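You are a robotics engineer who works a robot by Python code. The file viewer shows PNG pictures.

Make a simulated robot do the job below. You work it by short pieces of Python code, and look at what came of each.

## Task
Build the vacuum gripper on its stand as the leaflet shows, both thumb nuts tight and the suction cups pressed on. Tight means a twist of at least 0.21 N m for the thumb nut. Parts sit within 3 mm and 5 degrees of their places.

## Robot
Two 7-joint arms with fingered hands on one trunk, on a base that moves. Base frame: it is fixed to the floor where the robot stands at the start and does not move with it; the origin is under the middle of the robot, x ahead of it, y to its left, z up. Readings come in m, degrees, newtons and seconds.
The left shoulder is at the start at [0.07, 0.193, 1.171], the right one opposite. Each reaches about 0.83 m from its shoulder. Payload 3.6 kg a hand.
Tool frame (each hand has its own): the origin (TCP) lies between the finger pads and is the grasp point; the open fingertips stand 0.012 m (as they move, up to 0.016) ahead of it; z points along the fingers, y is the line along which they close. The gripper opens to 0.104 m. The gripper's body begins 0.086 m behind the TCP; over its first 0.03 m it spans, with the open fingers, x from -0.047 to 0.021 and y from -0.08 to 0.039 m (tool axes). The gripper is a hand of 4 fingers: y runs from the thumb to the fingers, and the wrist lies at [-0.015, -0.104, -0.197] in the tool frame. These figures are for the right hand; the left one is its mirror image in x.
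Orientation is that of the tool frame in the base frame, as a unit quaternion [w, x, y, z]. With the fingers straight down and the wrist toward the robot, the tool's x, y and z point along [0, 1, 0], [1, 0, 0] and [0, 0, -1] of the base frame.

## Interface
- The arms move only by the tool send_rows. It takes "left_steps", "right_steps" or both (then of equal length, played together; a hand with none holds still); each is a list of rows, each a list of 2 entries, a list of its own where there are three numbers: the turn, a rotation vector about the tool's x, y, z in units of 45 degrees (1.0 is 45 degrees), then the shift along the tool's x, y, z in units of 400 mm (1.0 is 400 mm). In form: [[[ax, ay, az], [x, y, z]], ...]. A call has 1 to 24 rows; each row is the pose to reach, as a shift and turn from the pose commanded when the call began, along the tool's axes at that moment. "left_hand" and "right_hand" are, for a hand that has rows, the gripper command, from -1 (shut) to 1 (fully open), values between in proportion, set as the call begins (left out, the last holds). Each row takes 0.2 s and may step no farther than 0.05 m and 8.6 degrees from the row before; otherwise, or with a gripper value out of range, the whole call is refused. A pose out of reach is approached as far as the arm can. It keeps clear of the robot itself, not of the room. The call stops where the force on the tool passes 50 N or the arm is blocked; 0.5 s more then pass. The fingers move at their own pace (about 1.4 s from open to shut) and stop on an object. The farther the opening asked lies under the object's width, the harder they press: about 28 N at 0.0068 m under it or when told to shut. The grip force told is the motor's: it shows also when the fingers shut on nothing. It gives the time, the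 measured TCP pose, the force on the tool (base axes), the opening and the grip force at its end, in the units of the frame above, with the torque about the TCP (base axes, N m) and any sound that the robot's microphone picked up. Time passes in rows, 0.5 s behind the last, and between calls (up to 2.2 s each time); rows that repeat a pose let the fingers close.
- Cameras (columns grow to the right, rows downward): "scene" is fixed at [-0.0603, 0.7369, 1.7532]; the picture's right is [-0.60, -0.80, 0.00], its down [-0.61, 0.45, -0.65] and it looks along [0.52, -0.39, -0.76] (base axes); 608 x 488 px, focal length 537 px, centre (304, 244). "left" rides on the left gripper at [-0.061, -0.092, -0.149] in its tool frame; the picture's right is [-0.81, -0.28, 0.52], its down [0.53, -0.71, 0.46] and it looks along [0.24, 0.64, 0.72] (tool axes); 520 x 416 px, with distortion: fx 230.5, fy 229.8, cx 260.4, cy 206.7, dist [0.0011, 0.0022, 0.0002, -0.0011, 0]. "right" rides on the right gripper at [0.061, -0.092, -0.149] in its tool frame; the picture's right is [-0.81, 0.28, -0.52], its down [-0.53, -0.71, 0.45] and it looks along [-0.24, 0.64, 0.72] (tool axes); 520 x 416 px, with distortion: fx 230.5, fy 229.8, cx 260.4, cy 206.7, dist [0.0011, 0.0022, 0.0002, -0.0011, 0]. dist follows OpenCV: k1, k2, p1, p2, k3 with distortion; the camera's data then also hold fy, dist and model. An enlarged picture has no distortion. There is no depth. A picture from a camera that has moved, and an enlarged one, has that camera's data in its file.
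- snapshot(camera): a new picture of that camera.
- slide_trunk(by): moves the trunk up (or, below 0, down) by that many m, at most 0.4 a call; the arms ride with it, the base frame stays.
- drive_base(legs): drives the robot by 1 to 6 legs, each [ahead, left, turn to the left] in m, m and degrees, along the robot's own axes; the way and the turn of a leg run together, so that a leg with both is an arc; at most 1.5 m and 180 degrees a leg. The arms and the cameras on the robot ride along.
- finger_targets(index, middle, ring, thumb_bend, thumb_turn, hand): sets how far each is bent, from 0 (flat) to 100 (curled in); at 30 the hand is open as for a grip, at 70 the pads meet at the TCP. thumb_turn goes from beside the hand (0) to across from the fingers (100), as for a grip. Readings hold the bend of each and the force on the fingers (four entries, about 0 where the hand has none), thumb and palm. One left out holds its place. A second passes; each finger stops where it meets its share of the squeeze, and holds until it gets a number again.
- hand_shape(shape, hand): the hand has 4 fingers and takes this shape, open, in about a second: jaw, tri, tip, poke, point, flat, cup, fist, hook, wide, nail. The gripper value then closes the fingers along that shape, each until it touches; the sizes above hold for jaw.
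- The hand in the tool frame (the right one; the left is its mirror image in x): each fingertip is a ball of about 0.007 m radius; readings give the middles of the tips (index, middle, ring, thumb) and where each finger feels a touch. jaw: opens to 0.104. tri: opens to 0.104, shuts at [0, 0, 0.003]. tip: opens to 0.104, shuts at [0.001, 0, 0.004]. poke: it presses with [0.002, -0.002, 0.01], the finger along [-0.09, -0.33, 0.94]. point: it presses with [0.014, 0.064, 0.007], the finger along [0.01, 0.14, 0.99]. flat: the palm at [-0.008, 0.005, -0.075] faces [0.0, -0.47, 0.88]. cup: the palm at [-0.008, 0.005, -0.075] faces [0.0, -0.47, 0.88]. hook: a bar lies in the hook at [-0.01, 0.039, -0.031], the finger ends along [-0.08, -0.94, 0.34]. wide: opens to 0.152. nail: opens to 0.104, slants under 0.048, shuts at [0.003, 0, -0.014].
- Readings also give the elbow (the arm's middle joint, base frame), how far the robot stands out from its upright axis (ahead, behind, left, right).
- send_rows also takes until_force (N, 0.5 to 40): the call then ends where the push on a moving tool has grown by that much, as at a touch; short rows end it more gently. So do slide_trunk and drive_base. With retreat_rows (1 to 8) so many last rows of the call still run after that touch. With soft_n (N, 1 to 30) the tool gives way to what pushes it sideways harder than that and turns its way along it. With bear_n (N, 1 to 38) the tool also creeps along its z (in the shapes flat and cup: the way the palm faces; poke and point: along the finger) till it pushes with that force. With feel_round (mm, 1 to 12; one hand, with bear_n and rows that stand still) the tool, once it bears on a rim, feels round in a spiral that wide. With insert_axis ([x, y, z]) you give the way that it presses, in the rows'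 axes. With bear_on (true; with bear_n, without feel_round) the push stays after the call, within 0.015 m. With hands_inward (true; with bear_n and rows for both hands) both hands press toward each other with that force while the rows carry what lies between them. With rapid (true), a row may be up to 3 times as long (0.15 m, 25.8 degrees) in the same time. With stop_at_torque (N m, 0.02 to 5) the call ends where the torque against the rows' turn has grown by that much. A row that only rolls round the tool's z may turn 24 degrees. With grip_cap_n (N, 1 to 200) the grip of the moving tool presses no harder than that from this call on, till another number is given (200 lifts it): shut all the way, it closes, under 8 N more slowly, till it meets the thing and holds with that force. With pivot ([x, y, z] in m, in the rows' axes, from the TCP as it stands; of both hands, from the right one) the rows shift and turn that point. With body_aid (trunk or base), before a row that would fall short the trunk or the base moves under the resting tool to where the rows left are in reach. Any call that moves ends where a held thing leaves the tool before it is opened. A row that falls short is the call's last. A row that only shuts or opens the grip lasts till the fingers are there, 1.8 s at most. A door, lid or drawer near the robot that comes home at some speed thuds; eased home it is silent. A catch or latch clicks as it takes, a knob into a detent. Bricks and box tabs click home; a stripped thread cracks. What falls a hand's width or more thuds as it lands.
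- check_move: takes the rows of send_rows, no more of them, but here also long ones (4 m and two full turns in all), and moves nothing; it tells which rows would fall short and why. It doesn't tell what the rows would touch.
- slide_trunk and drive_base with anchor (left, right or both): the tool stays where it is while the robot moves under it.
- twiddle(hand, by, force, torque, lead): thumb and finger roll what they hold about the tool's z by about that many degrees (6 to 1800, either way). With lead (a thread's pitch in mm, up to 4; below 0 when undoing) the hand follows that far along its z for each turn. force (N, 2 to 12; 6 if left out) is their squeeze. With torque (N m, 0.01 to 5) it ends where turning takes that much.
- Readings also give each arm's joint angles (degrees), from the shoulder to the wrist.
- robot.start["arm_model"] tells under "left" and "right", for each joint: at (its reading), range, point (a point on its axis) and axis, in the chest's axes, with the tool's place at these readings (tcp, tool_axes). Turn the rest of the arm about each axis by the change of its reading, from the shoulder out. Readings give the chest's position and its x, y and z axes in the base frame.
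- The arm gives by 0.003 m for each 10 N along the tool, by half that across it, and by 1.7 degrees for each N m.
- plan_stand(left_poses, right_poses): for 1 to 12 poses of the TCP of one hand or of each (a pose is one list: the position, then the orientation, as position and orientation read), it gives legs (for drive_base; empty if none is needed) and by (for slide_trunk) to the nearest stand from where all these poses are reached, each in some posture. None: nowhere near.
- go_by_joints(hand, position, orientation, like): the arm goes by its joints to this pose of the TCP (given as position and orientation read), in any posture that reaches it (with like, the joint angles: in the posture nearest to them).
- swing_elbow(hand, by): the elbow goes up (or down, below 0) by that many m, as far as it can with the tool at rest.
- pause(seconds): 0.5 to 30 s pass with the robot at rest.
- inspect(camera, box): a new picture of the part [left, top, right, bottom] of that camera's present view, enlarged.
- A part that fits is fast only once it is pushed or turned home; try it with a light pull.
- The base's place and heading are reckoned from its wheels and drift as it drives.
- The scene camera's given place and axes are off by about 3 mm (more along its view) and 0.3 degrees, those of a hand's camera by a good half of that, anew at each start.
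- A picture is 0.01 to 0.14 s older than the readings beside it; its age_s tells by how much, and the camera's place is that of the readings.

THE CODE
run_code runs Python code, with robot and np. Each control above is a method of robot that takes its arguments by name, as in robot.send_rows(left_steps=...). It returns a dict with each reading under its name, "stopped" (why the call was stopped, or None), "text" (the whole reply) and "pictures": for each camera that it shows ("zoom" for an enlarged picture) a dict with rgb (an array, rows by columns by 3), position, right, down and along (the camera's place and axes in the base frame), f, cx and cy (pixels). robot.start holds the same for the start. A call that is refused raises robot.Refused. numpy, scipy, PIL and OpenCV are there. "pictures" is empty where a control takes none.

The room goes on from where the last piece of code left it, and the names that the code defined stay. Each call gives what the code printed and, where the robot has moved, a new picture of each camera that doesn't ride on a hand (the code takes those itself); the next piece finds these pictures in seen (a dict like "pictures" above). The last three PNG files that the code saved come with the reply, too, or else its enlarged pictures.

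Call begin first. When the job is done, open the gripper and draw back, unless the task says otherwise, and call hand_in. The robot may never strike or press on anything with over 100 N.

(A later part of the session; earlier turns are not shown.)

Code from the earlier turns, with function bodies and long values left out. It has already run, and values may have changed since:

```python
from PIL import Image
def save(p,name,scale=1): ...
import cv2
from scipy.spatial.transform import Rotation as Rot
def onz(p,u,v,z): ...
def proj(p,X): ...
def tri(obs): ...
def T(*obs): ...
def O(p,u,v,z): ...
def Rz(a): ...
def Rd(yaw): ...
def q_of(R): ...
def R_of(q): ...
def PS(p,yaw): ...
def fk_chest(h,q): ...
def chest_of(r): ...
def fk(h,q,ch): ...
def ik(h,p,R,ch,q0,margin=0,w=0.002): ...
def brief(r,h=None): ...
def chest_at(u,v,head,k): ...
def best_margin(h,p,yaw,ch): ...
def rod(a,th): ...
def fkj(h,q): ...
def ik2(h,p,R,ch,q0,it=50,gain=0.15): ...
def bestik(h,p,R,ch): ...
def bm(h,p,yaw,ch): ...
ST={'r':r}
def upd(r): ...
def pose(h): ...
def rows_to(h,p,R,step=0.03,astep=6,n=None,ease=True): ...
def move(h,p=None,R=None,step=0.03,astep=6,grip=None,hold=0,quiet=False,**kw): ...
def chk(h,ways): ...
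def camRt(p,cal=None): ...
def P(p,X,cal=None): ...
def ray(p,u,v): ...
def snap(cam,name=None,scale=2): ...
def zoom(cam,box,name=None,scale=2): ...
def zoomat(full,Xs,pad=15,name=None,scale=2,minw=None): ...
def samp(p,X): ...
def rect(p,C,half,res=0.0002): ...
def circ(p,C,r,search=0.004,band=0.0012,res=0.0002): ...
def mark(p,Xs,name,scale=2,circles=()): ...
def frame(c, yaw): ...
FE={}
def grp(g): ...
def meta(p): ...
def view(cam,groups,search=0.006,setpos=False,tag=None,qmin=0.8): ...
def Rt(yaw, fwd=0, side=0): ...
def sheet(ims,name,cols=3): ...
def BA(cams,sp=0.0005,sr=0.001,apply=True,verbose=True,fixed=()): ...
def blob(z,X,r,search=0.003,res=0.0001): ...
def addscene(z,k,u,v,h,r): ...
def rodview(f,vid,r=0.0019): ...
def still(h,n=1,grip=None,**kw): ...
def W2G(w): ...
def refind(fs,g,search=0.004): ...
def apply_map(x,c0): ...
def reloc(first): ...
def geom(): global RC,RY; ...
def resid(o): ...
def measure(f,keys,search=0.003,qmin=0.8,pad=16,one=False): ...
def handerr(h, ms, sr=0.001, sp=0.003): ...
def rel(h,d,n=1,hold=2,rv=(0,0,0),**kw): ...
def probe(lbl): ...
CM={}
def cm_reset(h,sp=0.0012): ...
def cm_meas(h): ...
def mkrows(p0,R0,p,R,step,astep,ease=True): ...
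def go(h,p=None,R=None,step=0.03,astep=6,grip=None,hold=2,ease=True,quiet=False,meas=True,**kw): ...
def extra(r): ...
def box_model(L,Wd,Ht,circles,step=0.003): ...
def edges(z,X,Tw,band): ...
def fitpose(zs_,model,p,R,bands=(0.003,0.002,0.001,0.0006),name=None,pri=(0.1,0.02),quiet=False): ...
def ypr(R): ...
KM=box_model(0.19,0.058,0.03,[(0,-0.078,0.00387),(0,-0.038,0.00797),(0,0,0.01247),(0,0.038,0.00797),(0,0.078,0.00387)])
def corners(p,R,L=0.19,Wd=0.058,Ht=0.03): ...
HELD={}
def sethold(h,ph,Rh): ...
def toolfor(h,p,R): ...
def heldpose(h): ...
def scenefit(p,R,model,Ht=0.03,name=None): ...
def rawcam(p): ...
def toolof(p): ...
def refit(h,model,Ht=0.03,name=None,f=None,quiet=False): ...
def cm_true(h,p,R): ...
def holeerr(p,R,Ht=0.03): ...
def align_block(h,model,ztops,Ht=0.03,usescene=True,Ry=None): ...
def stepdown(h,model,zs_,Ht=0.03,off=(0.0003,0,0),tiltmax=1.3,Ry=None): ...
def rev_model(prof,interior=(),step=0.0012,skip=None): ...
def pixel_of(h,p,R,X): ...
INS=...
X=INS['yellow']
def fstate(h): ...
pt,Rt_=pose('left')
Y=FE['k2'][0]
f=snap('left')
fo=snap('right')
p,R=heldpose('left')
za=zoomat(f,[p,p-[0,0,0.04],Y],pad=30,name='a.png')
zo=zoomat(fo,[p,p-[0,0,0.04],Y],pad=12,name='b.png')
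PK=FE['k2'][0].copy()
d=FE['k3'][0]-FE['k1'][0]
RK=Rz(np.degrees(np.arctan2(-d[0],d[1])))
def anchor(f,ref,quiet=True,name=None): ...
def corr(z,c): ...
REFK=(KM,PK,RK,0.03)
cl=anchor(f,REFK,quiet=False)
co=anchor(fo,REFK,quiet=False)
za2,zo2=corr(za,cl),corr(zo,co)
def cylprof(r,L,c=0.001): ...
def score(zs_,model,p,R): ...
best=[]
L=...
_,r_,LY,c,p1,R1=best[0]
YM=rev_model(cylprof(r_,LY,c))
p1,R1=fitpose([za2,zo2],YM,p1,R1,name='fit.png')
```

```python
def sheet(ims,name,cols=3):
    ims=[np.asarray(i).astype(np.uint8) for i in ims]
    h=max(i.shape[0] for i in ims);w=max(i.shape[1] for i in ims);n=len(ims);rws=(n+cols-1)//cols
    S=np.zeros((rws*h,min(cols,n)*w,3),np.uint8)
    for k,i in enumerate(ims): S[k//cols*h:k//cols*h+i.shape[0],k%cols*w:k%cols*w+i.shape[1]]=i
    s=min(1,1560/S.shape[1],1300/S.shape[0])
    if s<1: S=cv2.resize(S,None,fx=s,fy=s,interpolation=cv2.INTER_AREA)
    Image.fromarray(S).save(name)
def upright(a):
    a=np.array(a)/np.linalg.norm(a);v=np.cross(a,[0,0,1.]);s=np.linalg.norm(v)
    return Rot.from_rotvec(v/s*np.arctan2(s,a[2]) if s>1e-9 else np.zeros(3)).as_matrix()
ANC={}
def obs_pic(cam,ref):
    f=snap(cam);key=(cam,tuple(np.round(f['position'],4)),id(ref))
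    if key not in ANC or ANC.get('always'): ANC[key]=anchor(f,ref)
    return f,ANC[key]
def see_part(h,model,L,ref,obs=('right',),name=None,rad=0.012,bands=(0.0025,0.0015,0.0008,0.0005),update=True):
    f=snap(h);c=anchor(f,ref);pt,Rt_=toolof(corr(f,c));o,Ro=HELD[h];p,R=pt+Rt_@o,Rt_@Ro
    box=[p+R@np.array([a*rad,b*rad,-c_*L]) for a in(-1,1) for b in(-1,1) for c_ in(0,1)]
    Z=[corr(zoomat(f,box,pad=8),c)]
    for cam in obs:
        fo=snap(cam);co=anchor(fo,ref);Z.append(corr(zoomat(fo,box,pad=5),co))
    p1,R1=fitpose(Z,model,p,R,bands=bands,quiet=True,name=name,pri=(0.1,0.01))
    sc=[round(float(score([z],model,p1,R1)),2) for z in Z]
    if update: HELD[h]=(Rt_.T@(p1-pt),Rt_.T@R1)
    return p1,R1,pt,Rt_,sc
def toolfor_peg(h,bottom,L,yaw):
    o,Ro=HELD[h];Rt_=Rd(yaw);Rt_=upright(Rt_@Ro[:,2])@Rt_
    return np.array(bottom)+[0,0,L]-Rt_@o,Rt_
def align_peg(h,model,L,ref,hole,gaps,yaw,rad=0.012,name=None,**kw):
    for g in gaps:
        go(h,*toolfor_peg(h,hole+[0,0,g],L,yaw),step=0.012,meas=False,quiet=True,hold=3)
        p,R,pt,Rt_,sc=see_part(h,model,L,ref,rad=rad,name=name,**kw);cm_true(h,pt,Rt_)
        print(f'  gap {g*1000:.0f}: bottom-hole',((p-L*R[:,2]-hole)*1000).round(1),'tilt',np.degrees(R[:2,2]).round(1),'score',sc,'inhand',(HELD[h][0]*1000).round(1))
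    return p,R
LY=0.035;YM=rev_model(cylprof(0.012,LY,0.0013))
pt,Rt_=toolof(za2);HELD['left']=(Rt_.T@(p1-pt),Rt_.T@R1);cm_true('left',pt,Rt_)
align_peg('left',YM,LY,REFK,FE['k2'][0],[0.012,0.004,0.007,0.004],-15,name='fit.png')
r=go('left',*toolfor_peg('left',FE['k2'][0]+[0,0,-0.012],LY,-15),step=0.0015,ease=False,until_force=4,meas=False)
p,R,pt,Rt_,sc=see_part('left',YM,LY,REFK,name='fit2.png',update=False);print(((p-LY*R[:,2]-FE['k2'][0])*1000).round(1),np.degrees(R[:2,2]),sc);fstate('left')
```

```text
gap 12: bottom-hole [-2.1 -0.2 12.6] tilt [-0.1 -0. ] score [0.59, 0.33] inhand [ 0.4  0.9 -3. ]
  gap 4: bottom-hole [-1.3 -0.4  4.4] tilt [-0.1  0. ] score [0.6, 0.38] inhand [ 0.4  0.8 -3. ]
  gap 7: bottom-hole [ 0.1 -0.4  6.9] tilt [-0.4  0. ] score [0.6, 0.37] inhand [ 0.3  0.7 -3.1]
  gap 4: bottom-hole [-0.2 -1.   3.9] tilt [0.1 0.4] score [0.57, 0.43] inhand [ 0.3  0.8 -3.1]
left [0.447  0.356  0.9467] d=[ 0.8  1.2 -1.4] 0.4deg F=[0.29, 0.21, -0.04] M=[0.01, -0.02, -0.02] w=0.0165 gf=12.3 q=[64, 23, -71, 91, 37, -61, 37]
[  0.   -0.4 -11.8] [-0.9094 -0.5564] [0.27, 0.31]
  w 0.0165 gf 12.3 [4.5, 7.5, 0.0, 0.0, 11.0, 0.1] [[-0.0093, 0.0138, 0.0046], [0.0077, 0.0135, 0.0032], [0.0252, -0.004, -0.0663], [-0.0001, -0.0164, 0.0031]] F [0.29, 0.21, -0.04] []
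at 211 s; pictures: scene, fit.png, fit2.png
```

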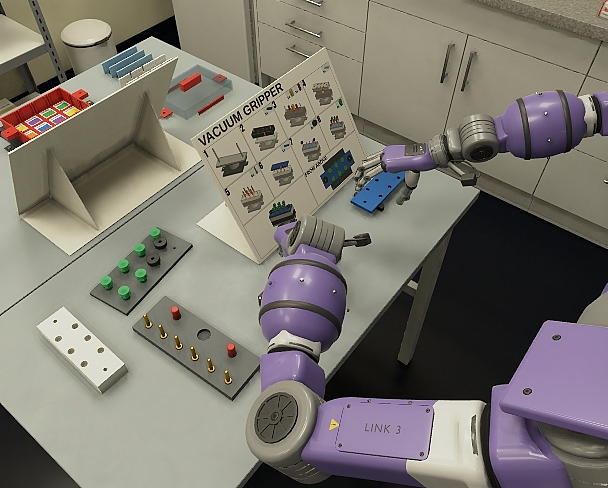

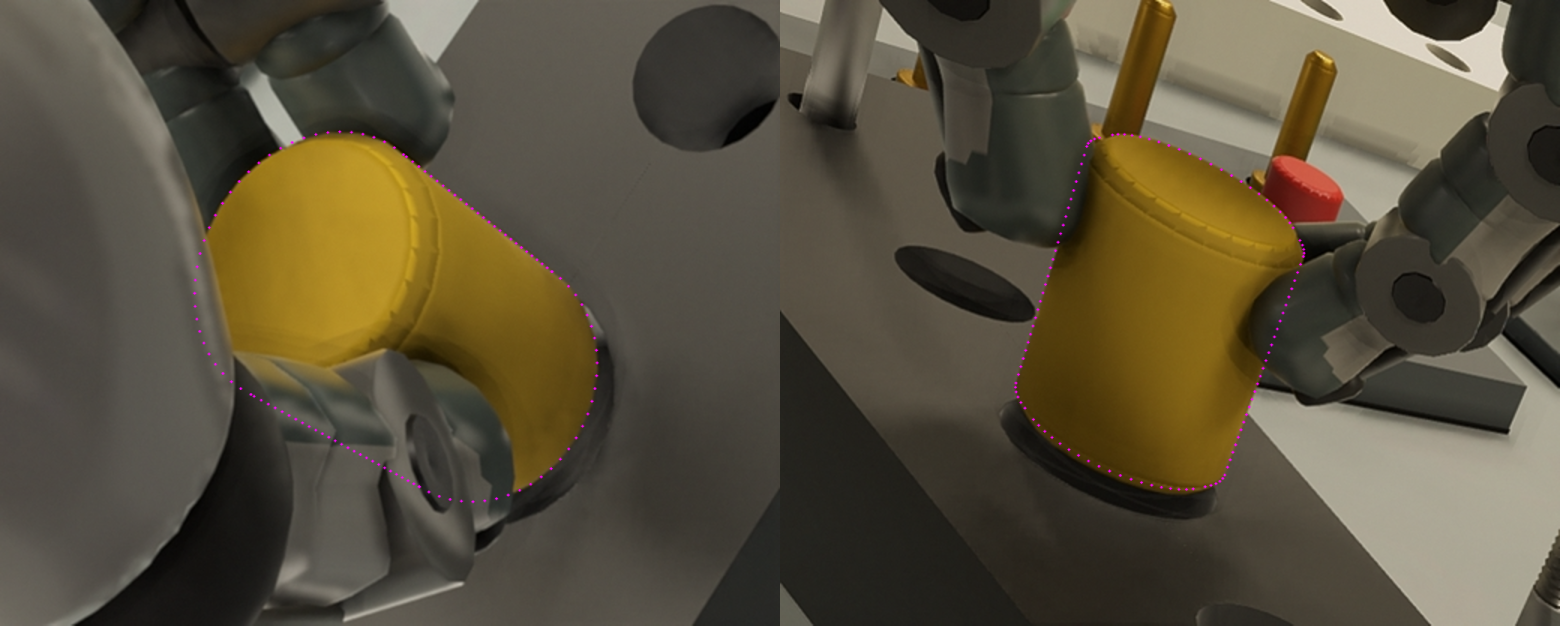

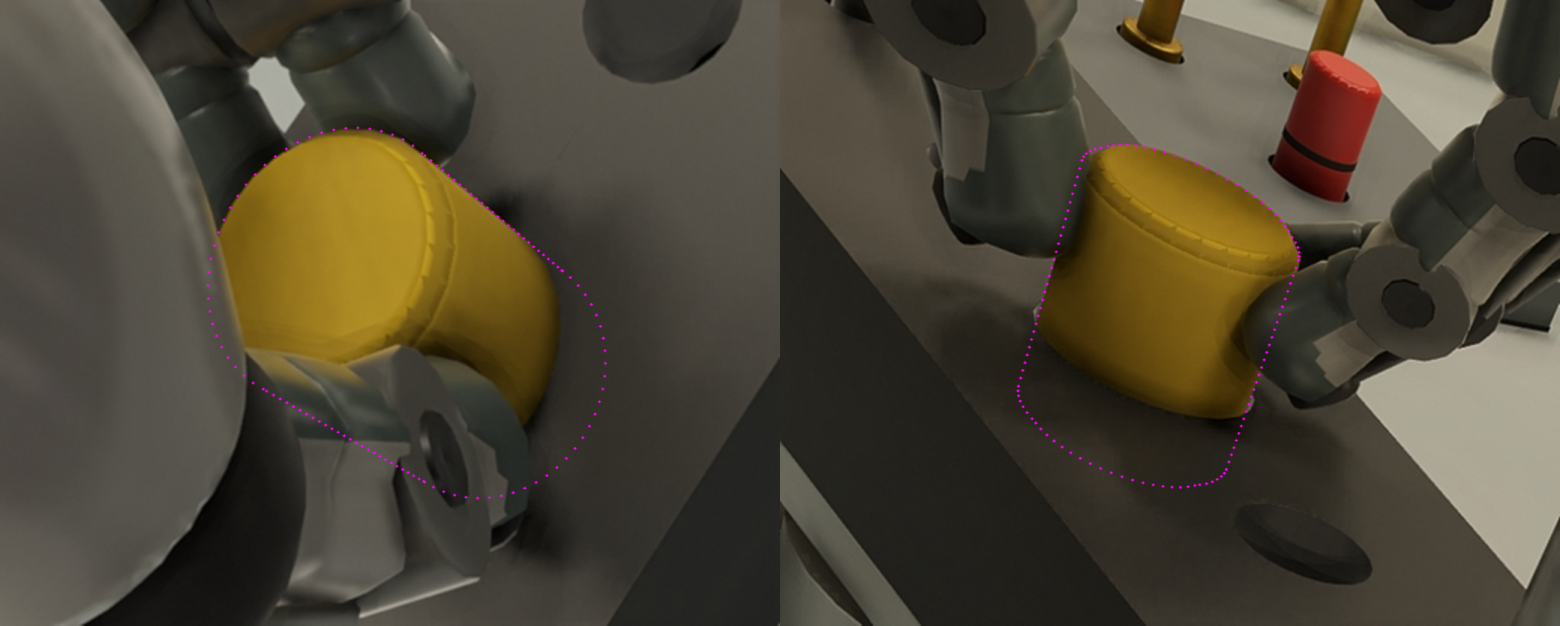

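```python
r=go('left',*toolfor_peg('left',FE['k2'][0]+[0,0,-0.0195],LY,-15),step=0.0012,ease=False,until_force=4,meas=False)
p,R,pt,Rt_,sc=see_part('left',YM,LY,REFK,update=False);print(((p-FE['k2'][0])*1000).round(1),np.degrees(R[:2,2]),sc)
still('left',3,W2G(0.036));fstate('left')
c=CM['left']['p'];go('left',(c[0],c[1],1.02),None,step=0.015)
go('left',(0.44,0.45,1.04),-15)
def see_static(model,L,p,ref,cams=('left','right'),rad=0.012,name=None,R=None,bands=(0.003,0.0015,0.0008,0.0005),pri=(0.05,0.01)):
    R=np.eye(3) if R is None else R
    box=[p+R@np.array([a*rad,b*rad,-c_*L]) for a in(-1,1) for b in(-1,1) for c_ in(0,1)];Z=[]
    for cam in cams:
        fo=snap(cam);z=zoomat(fo,box,pad=5);Z.append(corr(z,anchor(fo,ref)) if ref else z)
    p1,R1=fitpose(Z,model,p,R,bands=bands,quiet=True,name=name,pri=pri)
    return p1,R1,[round(float(score([z],model,p1,R1)),2) for z in Z]
YT=rev_model(cylprof(0.012,LY,0.0013),skip=lambda Pt:Pt[:,2]<-0.011)
p,R,sc=see_static(YT,0.014,FE['k2'][0]+[0,0,0.014],REFK,name='fit.png');print(((p-FE['k2'][0])*1000).round(1),np.degrees(R[:2,2]),sc)
```

```text
left [0.4484 0.356  0.9396] d=[ 2.2  1.2 -1. ] 0.4deg F=[-0.4, 0.3, 1.83] M=[0.02, 0.09, -0.05] w=0.0162 gf=11.8 q=[63, 23, -71, 90, 36, -60, 36]
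[ 0.8 -0.2 16.9] [ 1.4212 -0.1086] [0.12, 0.15]
  w 0.0345 gf 0.1 [0.1, 0.0, 0.1, 0.0, 2.2, 0.0] [[-0.008, 0.0232, 0.0042], [0.0088, 0.0235, 0.0031], [0.0245, -0.0071, -0.0563], [0.0, -0.022, 0.0021]] F [0.29, -0.08, 2.48] []
left [0.4472 0.3563 1.0188] d=[ 1.   1.5 -1.2] 0.3deg F=[-0.26, 0.59, -0.4] M=[0.02, 0.03, -0.03] w=0.0367 gf=0.1 q=[70, 24, -68, 97, 43, -69, 37]
left [0.4391 0.4514 1.0384] d=[-0.9  1.4 -1.6] 0.2deg F=[-0.1, 0.11, 0.11] M=[-0.02, 0.05, 0.03] w=0.0367 gf=0.0 q=[72, 36, -65, 99, 53, -67, 27]
[ 0.3 -0.1 11.7] [-0.4797 -1.8551] [0.54, 0.67]
at 218 s; pictures: scene, fit.png
```

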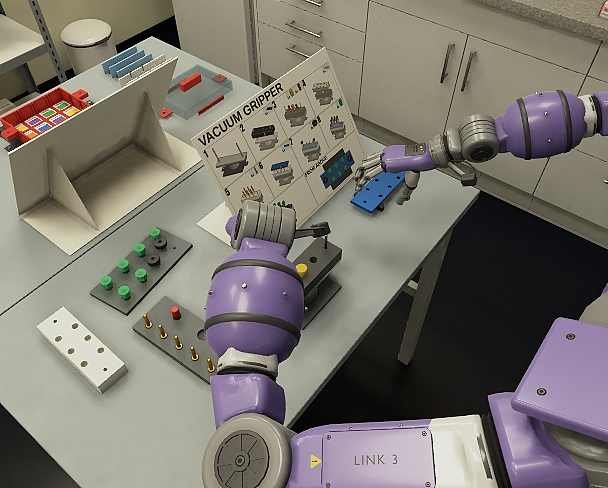

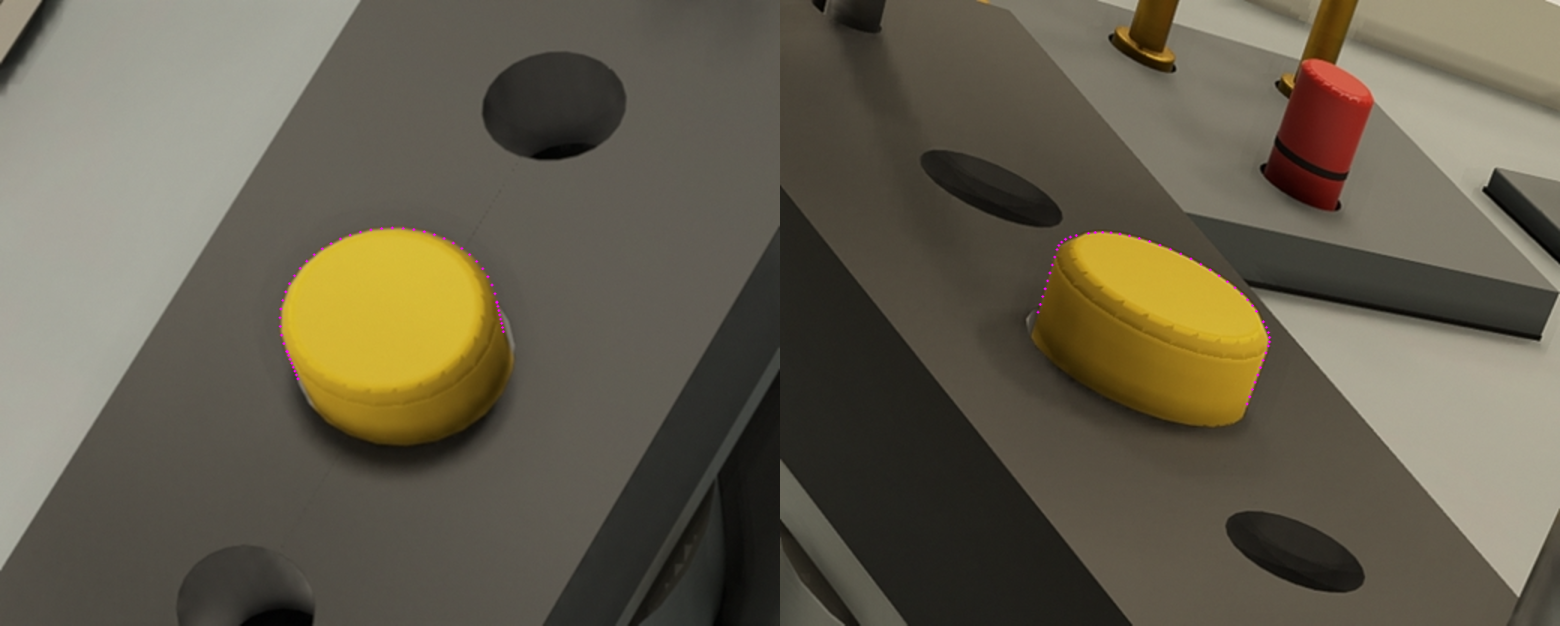

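```python
def pick_peg(h,X,yaw,openw,depth,cap,zsafe=1.04,rtop=None,off=(0,0),lift=0.03):
    tp=np.array(X)-Rd(yaw)@np.array([off[0],off[1],0])
    go(h,(tp[0],tp[1],zsafe),yaw,grip=W2G(openw),quiet=True)
    go(h,(tp[0],tp[1],X[2]+0.03),yaw,step=0.025,hold=3,quiet=True)
    f=snap(h);z=zoomat(f,[X,X+[0,0,0.02]],pad=30,name='pre.png',scale=1)
    if rtop:
        c=circ(z,X,rtop,search=0.004,band=0.0008);print('  seen',c and ((c['C']-X)*1000).round(1),c and round(c['r']*1000,1),c and round(c['q'],2))
        if c is None or c['q']<0.5 or np.linalg.norm(c['C']-X)>0.003: print('NOT WHERE EXPECTED');return False
    go(h,(tp[0],tp[1],X[2]+0.012),yaw,step=0.01,quiet=True)
    r=go(h,(tp[0],tp[1],X[2]-depth),yaw,step=0.008,until_force=4)
    if r['stopped']: return False
    still(h,3,-1,grip_cap_n=cap);fstate(h)
    pt,Rt_=pose(h);HELD[h]=(Rt_.T@(X-pt),Rt_.T)
    r=go(h,(tp[0],tp[1],X[2]-depth+lift),yaw,step=0.005,quiet=True);fstate(h)
    if r['stopped']: return False
    go(h,(tp[0],tp[1],zsafe),yaw,quiet=True);return True
X=INS['red near'];Y=FE['k3'][0]
if pick_peg('left',X,-15,0.030,0.003,12,rtop=0.006,off=(0,0.001)):
    go('left',(Y[0],Y[1],1.04),-15,quiet=True)
    go('left',(Y[0],Y[1],0.985),-15,hold=3);fstate('left')
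    f=snap('left');fo=snap('right');p,R=heldpose('left')
    za2=corr(zoomat(f,[p,p-[0,0,0.04]],pad=20),anchor(f,REFK));zo2=corr(zoomat(fo,[p,p-[0,0,0.04]],pad=12),anchor(fo,REFK))
    best=[]
    for r_ in(0.007,0.00725,0.0075):
        for L in(0.036,0.037,0.038):
            m=rev_model(cylprof(r_,L,0.0013));p2,R2=fitpose([za2,zo2],m,p,np.eye(3),quiet=True);best.append((score([za2,zo2],m,p2,R2),r_,L,p2,R2))
    best.sort(key=lambda b:-b[0]);print([(round(float(b[0]),2),b[1],b[2]) for b in best])
    _,r_,LR,p1,R1=best[0];RM=rev_model(cylprof(r_,LR,0.0013));p1,R1=fitpose([za2,zo2],RM,p1,R1,name='fit.png');print(p1,R1[:,2],p)
```

```text
seen [-1.3 -0.5  0. ] 6.2 0.72
left [0.411  0.5429 0.8901] d=[ 1.5 -0.1  0.1] 0.3deg F=[0.29, 0.13, -0.19] M=[0.0, 0.01, 0.0] w=0.0321 gf=0.0 q=[56, 44, -66, 87, 53, -43, 12]
  w 0.0089 gf 8.7 [3.0, 4.3, 0.1, 0.0, 7.0, 0.0] [[-0.0085, 0.009, 0.0036], [0.0093, 0.0084, 0.0037], [0.0248, -0.0057, -0.0631], [0.0, -0.0127, 0.0025]] F [0.16, -0.12, 0.25] []
  w 0.0082 gf 8.4 [3.2, 4.6, 0.0, 0.0, 7.1, 0.0] [[-0.0085, 0.009, 0.0036], [0.0082, 0.008, 0.0044], [0.0246, -0.0045, -0.0645], [0.0, -0.0127, 0.0025]] F [0.23, -0.45, -0.33] []
left [0.4379 0.3921 0.9846] d=[ 0.7  0.5 -0.4] 0.2deg F=[0.05, -0.19, -0.33] M=[0.02, 0.01, 0.0] w=0.008 gf=8.2 q=[67, 29, -69, 98, 42, -65, 35]
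  w 0.008 gf 8.2 [2.9, 4.5, 0.0, 0.0, 7.3, 0.1] [[-0.0095, 0.0092, 0.0038], [0.0089, 0.0067, 0.0041], [0.0246, -0.0038, -0.0661], [-0.0005, -0.0134, 0.0032]] F [0.05, -0.19, -0.33] []
[(0.39, 0.0075, 0.036), (0.36, 0.0075, 0.038), (0.36, 0.00725, 0.036), (0.34, 0.00725, 0.037), (0.32, 0.00725, 0.038), (0.31, 0.0075, 0.037), (0.29, 0.007, 0.036), (0.29, 0.007, 0.037), (0.28, 0.007, 0.038)]
fit: 105/172 inliers, rms 0.069 mm
[0.4371 0.391  0.9864] [0.001  0.0255 0.9997] [0.4375 0.3917 0.9875]
at 234 s; pictures: scene, pre.png, fit.png
```

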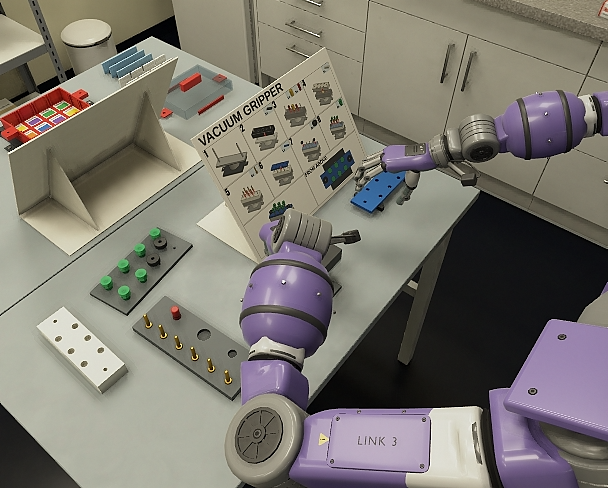

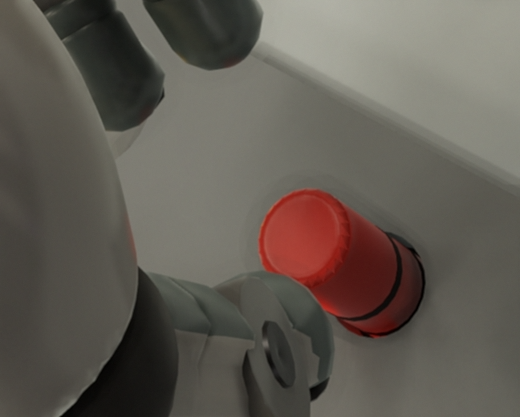

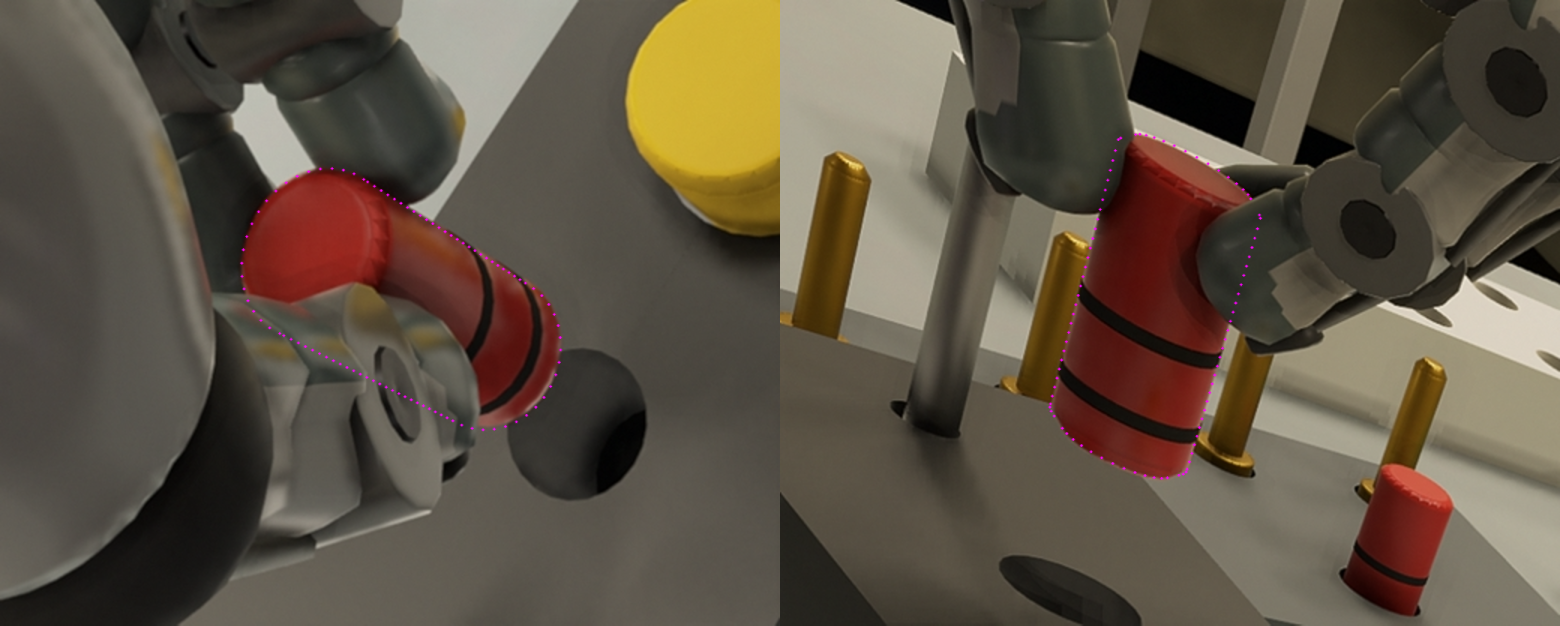

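```python
LR=0.0367;RM=rev_model(cylprof(0.0075,LR,0.0013))
def insert_peg(h,model,L,ref,hole,yaw,depth,rad,tries=3,uf=4,step=0.0015,chk_depth=0.006):
    for t in range(tries):
        r=go(h,*toolfor_peg(h,hole+[0,0,-depth],L,yaw),step=step,ease=False,until_force=uf,meas=False)
        pt,Rt_=pose(h);o,Ro=HELD[h];dz=(pt+Rt_@o)[2]-L-hole[2]
        if not r['stopped'] or dz<-chk_depth: print(f'  depth about {-dz*1000:.1f} mm');return True
        print(f'  stopped at {dz*1000:.1f} mm; back and realign')
        c=CM[h]['p'];go(h,c+[0,0,0.006],None,step=0.004,quiet=True)
        align_peg(h,model,L,ref,hole,[0.005,0.003],yaw,rad=rad)
    return False
pt,Rt_=toolof(za2);HELD['left']=(Rt_.T@(p1-pt),Rt_.T@R1);cm_true('left',pt,Rt_)
align_peg('left',RM,LR,REFK,Y,[0.010,0.004,0.006,0.003],-15,rad=0.008,name='fit.png')
ok=insert_peg('left',RM,LR,REFK,Y,-15,0.018,0.008);print(ok)
p,R,pt,Rt_,sc=see_part('left',RM,LR,REFK,name='fit2.png',rad=0.008,update=False);print(((p-Y)*1000).round(1),np.degrees(R[:2,2]),sc);fstate('left')
```

```text
gap 10: bottom-hole [-0.4 -0.6 11.7] tilt [-0.6  0.4] score [0.38, 0.27] inhand [-0.1  0.2 -1.1]
  gap 4: bottom-hole [ 0.7 -0.   3.9] tilt [-0.1  0.2] score [0.47, 0.33] inhand [-0.   0.2 -0.9]
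  gap 6: bottom-hole [0.3 0.2 6.4] tilt [0.2 0.1] score [0.38, 0.25] inhand [ 0.   0.4 -0.9]
  gap 3: bottom-hole [-1.1  0.1  3.9] tilt [0.4 0.2] score [0.35, 0.39] inhand [ 0.1  0.4 -0.8]
left [0.4364 0.3922 0.9442] d=[-0.4  0.5 -1.9] 0.3deg F=[0.05, -0.34, 0.04] M=[0.02, -0.07, 0.0] w=0.0066 gf=10.9 q=[64, 27, -71, 94, 38, -62, 35]
  depth about 19.9 mm
True
[-0.   0.5 18.4] [-2.1493 -0.6107] [0.3, 0.25]
  w 0.0066 gf 10.9 [4.0, 5.3, 0.1, 0.0, 9.4, 0.1] [[-0.009, 0.009, 0.0043], [0.0103, 0.0079, 0.004], [0.0246, -0.0038, -0.0661], [-0.0004, -0.0117, 0.002]] F [0.05, -0.34, 0.04] []
at 241 s; pictures: scene, fit.png, fit2.png
```

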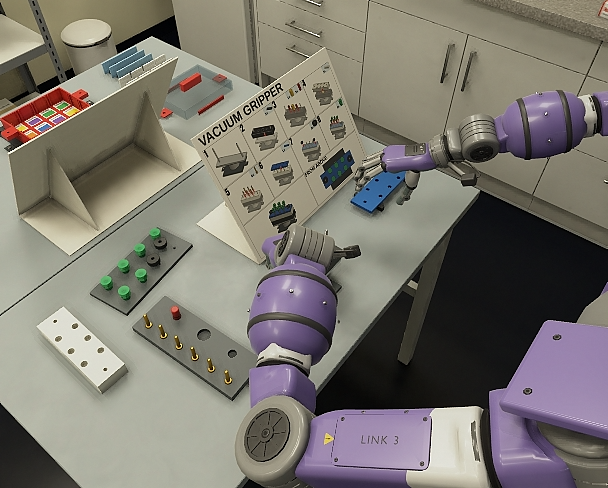

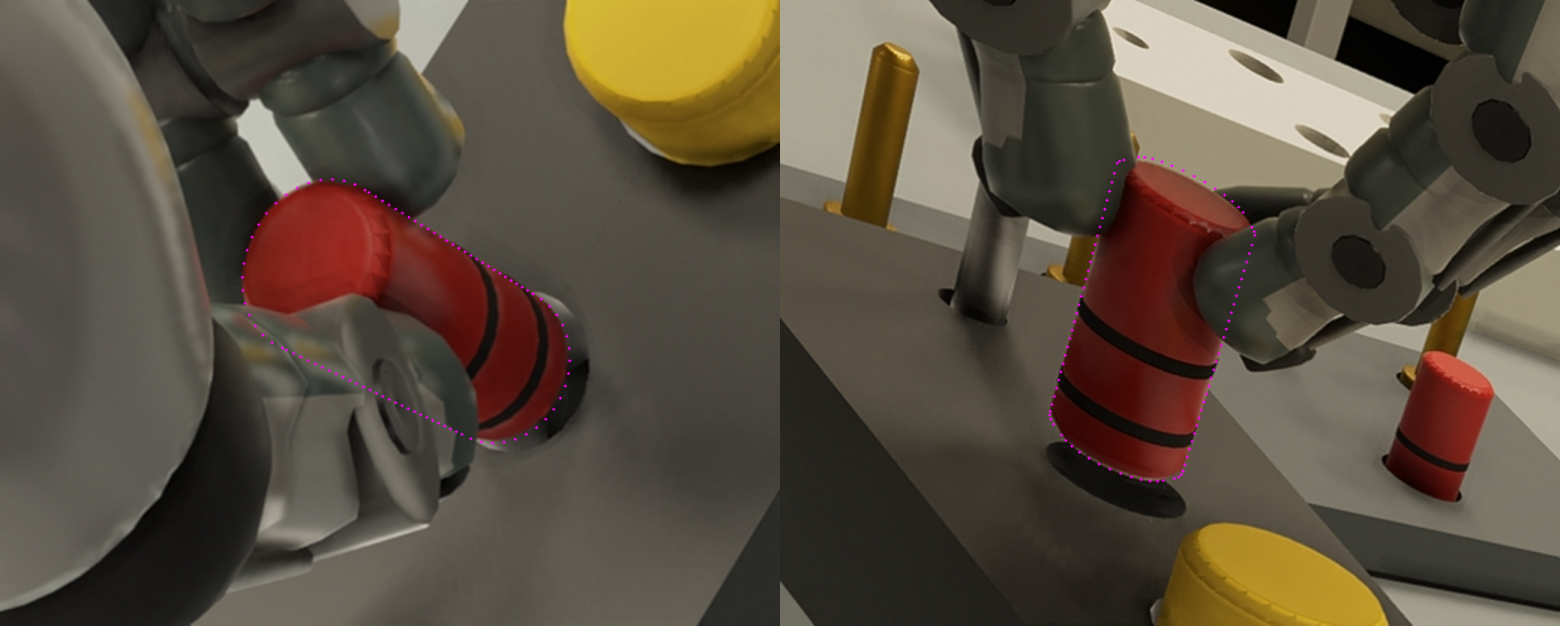

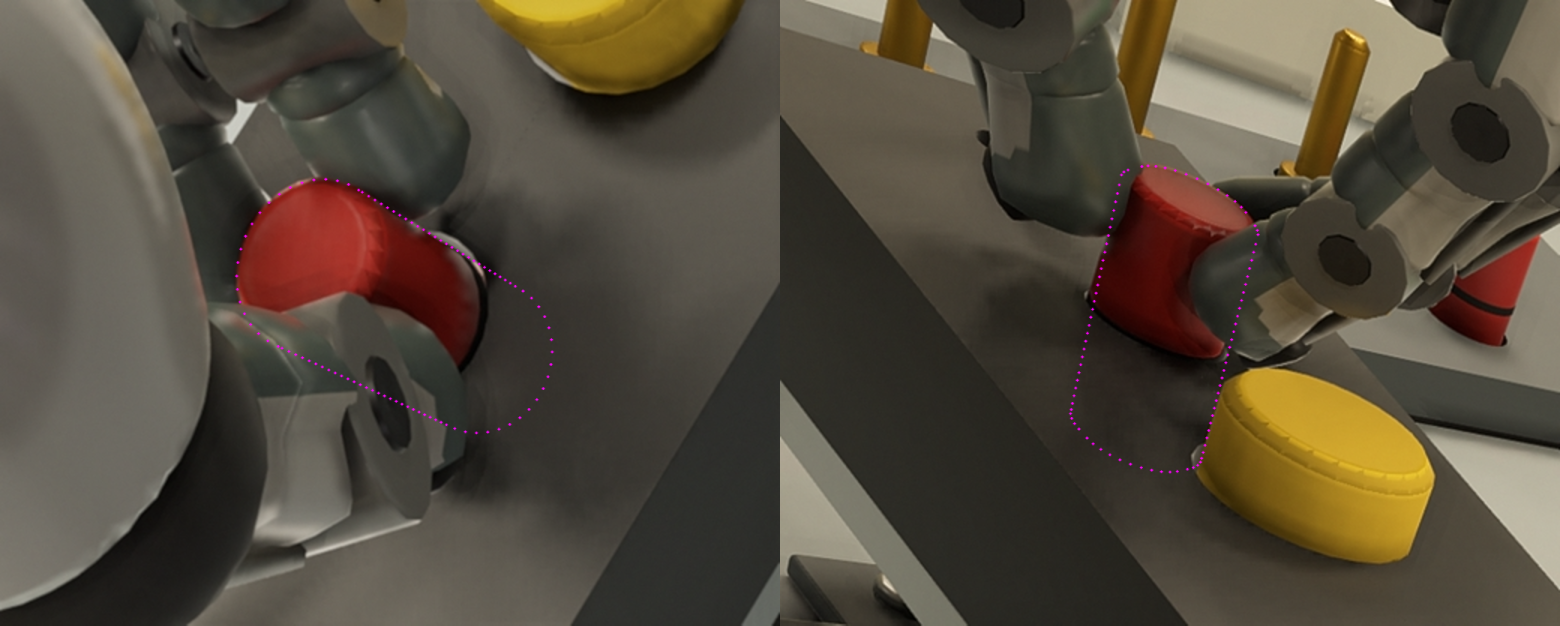

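```python
r=go('left',*toolfor_peg('left',Y+[0,0,-0.021],LR,-15),step=0.0012,ease=False,until_force=4,meas=False)
still('left',3,W2G(0.026));fstate('left')
c=CM['left']['p'];go('left',(c[0],c[1],1.04),None,step=0.015,quiet=True)
X=INS['red far'];Y=FE['k1'][0]
if pick_peg('left',X,-15,0.030,0.003,12,rtop=0.006,off=(0,0.001)):
    go('left',(Y[0],Y[1],1.04),-15,quiet=True)
    align_peg('left',RM,LR,REFK,Y,[0.022,0.010,0.004,0.006,0.003],-15,rad=0.008,name='fit.png')
```

```text
left [0.4382 0.3922 0.9425] d=[ 1.4  0.5 -0.6] 0.3deg F=[0.16, -0.14, 0.0] M=[-0.03, 0.02, 0.01] w=0.0066 gf=11.0 q=[64, 27, -71, 94, 38, -62, 35]
  w 0.0252 gf 0.0 [0.0, 0.1, 0.0, 0.0, 0.0, 0.0] [[-0.0072, 0.02, 0.0037], [0.0091, 0.02, 0.0042], [0.0256, -0.008, -0.056], [-0.0003, -0.0204, 0.0024]] F [-0.13, -0.19, 0.28] []
  seen [-0.2  0.   0. ] 6.2 0.71
left [0.5416 0.5862 0.8892] d=[-0.4  0.8 -0.6] 0.4deg F=[0.01, 0.23, -0.13] M=[0.0, -0.01, -0.01] w=0.0288 gf=0.0 q=[72, 14, -55, 23, 75, -42, -34]
  w 0.0068 gf 8.8 [4.5, 4.2, 0.0, 0.1, 7.4, 0.0] [[-0.0094, 0.0091, 0.0039], [0.01, 0.0084, 0.0036], [0.0255, -0.0061, -0.0608], [0.0006, -0.0131, 0.0029]] F [0.18, -0.22, 0.21] []
  w 0.0057 gf 12.7 [5.4, 6.0, 0.0, 0.1, 10.7, 0.0] [[-0.0088, 0.0081, 0.0043], [0.0091, 0.0076, 0.004], [0.0253, -0.0044, -0.0653], [-0.0006, -0.0124, 0.0033]] F [-0.34, -0.14, -0.41] []
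  gap 22: bottom-hole [-1.2 -0.8 22.8] tilt [-0.9 -0.1] score [0.37, 0.28] inhand [-0.2 -0.1 -2.4]
  gap 10: bottom-hole [-0.9 -1.1 10.9] tilt [ 0.4 -0.1] score [0.38, 0.32] inhand [-0.1 -0.1 -2.4]
  gap 4: bottom-hole [-0.4 -0.6  4.5] tilt [0.7 0. ] score [0.37, 0.39] inhand [ 0.1  0.3 -1.8]
  gap 6: bottom-hole [-0.7 -0.7  7.5] tilt [-0.4  0.4] score [0.47, 0.3] inhand [-0.1 -0.1 -2.3]
  gap 3: bottom-hole [ 1.5 -0.5  3. ] tilt [-1.5 -0.1] score [0.35, 0.38] inhand [-0.1 -0.  -1.5]
at 268 s; pictures: scene, pre.png, fit.png
```

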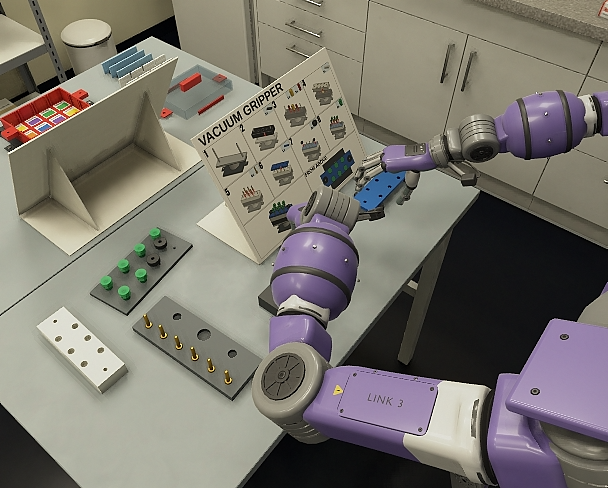

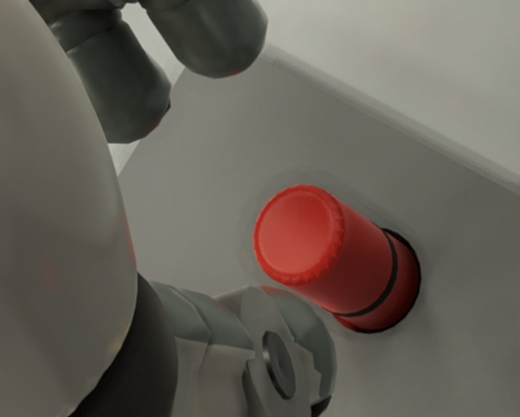

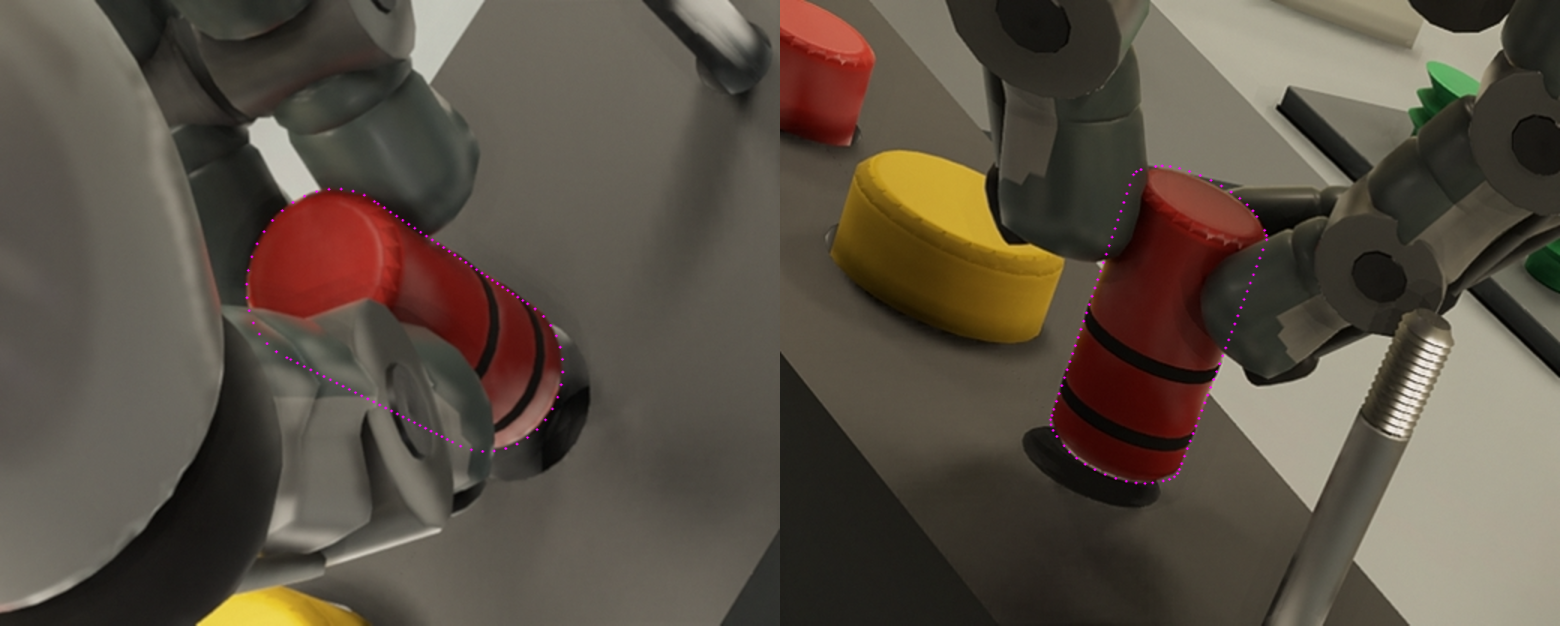

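```python
ok=insert_peg('left',RM,LR,REFK,Y,-15,0.020,0.008);print(ok)
p,R,pt,Rt_,sc=see_part('left',RM,LR,REFK,rad=0.008,update=False);print(((p-Y)*1000).round(1),np.degrees(R[:2,2]),sc)
if ok and p[2]-Y[2]<0.024:
    still('left',3,W2G(0.026));fstate('left')
    c=CM['left']['p'];go('left',(c[0],c[1],1.04),None,step=0.015,quiet=True)
    go('left',(0.44,0.45,1.04),-15)
    RT=rev_model(cylprof(0.0075,LR,0.0013),skip=lambda Pt:Pt[:,2]<-0.011)
    for k,m in(('k1',RT),('k2',YT),('k3',RT)):
        p,R,sc=see_static(m,0.014,FE[k][0]+[0,0,0.012],REFK,name=k+'.png');print(k,((p-FE[k][0])*1000).round(1),np.degrees(R[:2,2]),sc)
```

```text
left [0.4567 0.3183 0.942 ] d=[-0.1 -0.  -1.5] 0.1deg F=[-0.04, 0.12, -0.05] M=[0.03, -0.01, 0.0] w=0.0064 gf=11.6 q=[67, 15, -74, 84, 38, -63, 38]
  depth about 21.5 mm
True
[ 0.6 -0.6 16.9] [ 2.651  -0.7081] [0.24, 0.27]
  w 0.0253 gf 0.0 [0.0, 0.0, 0.0, 0.0, 0.1, 0.0] [[-0.0088, 0.02, 0.0047], [0.009, 0.0201, 0.0038], [0.0249, -0.0082, -0.0547], [-0.0008, -0.0213, 0.0027]] F [0.05, 0.13, 0.04] []
left [0.44   0.4517 1.0384] d=[ 0.   1.7 -1.6] 0.4deg F=[0.04, 0.35, 0.24] M=[0.02, 0.0, 0.02] w=0.0253 gf=0.1 q=[72, 36, -64, 99, 53, -67, 27]
k1 [-0.4 -0.2 12.3] [0.0372 0.5114] [0.77, 0.64]
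k2 [ 0.3 -0.1 11.8] [-0.5586 -1.3768] [0.68, 0.67]
k3 [-0.2  0.6 12.3] [ 0.5526 -0.2751] [0.71, 0.76]
at 277 s; pictures: scene, k1.png, k2.png, k3.png
```

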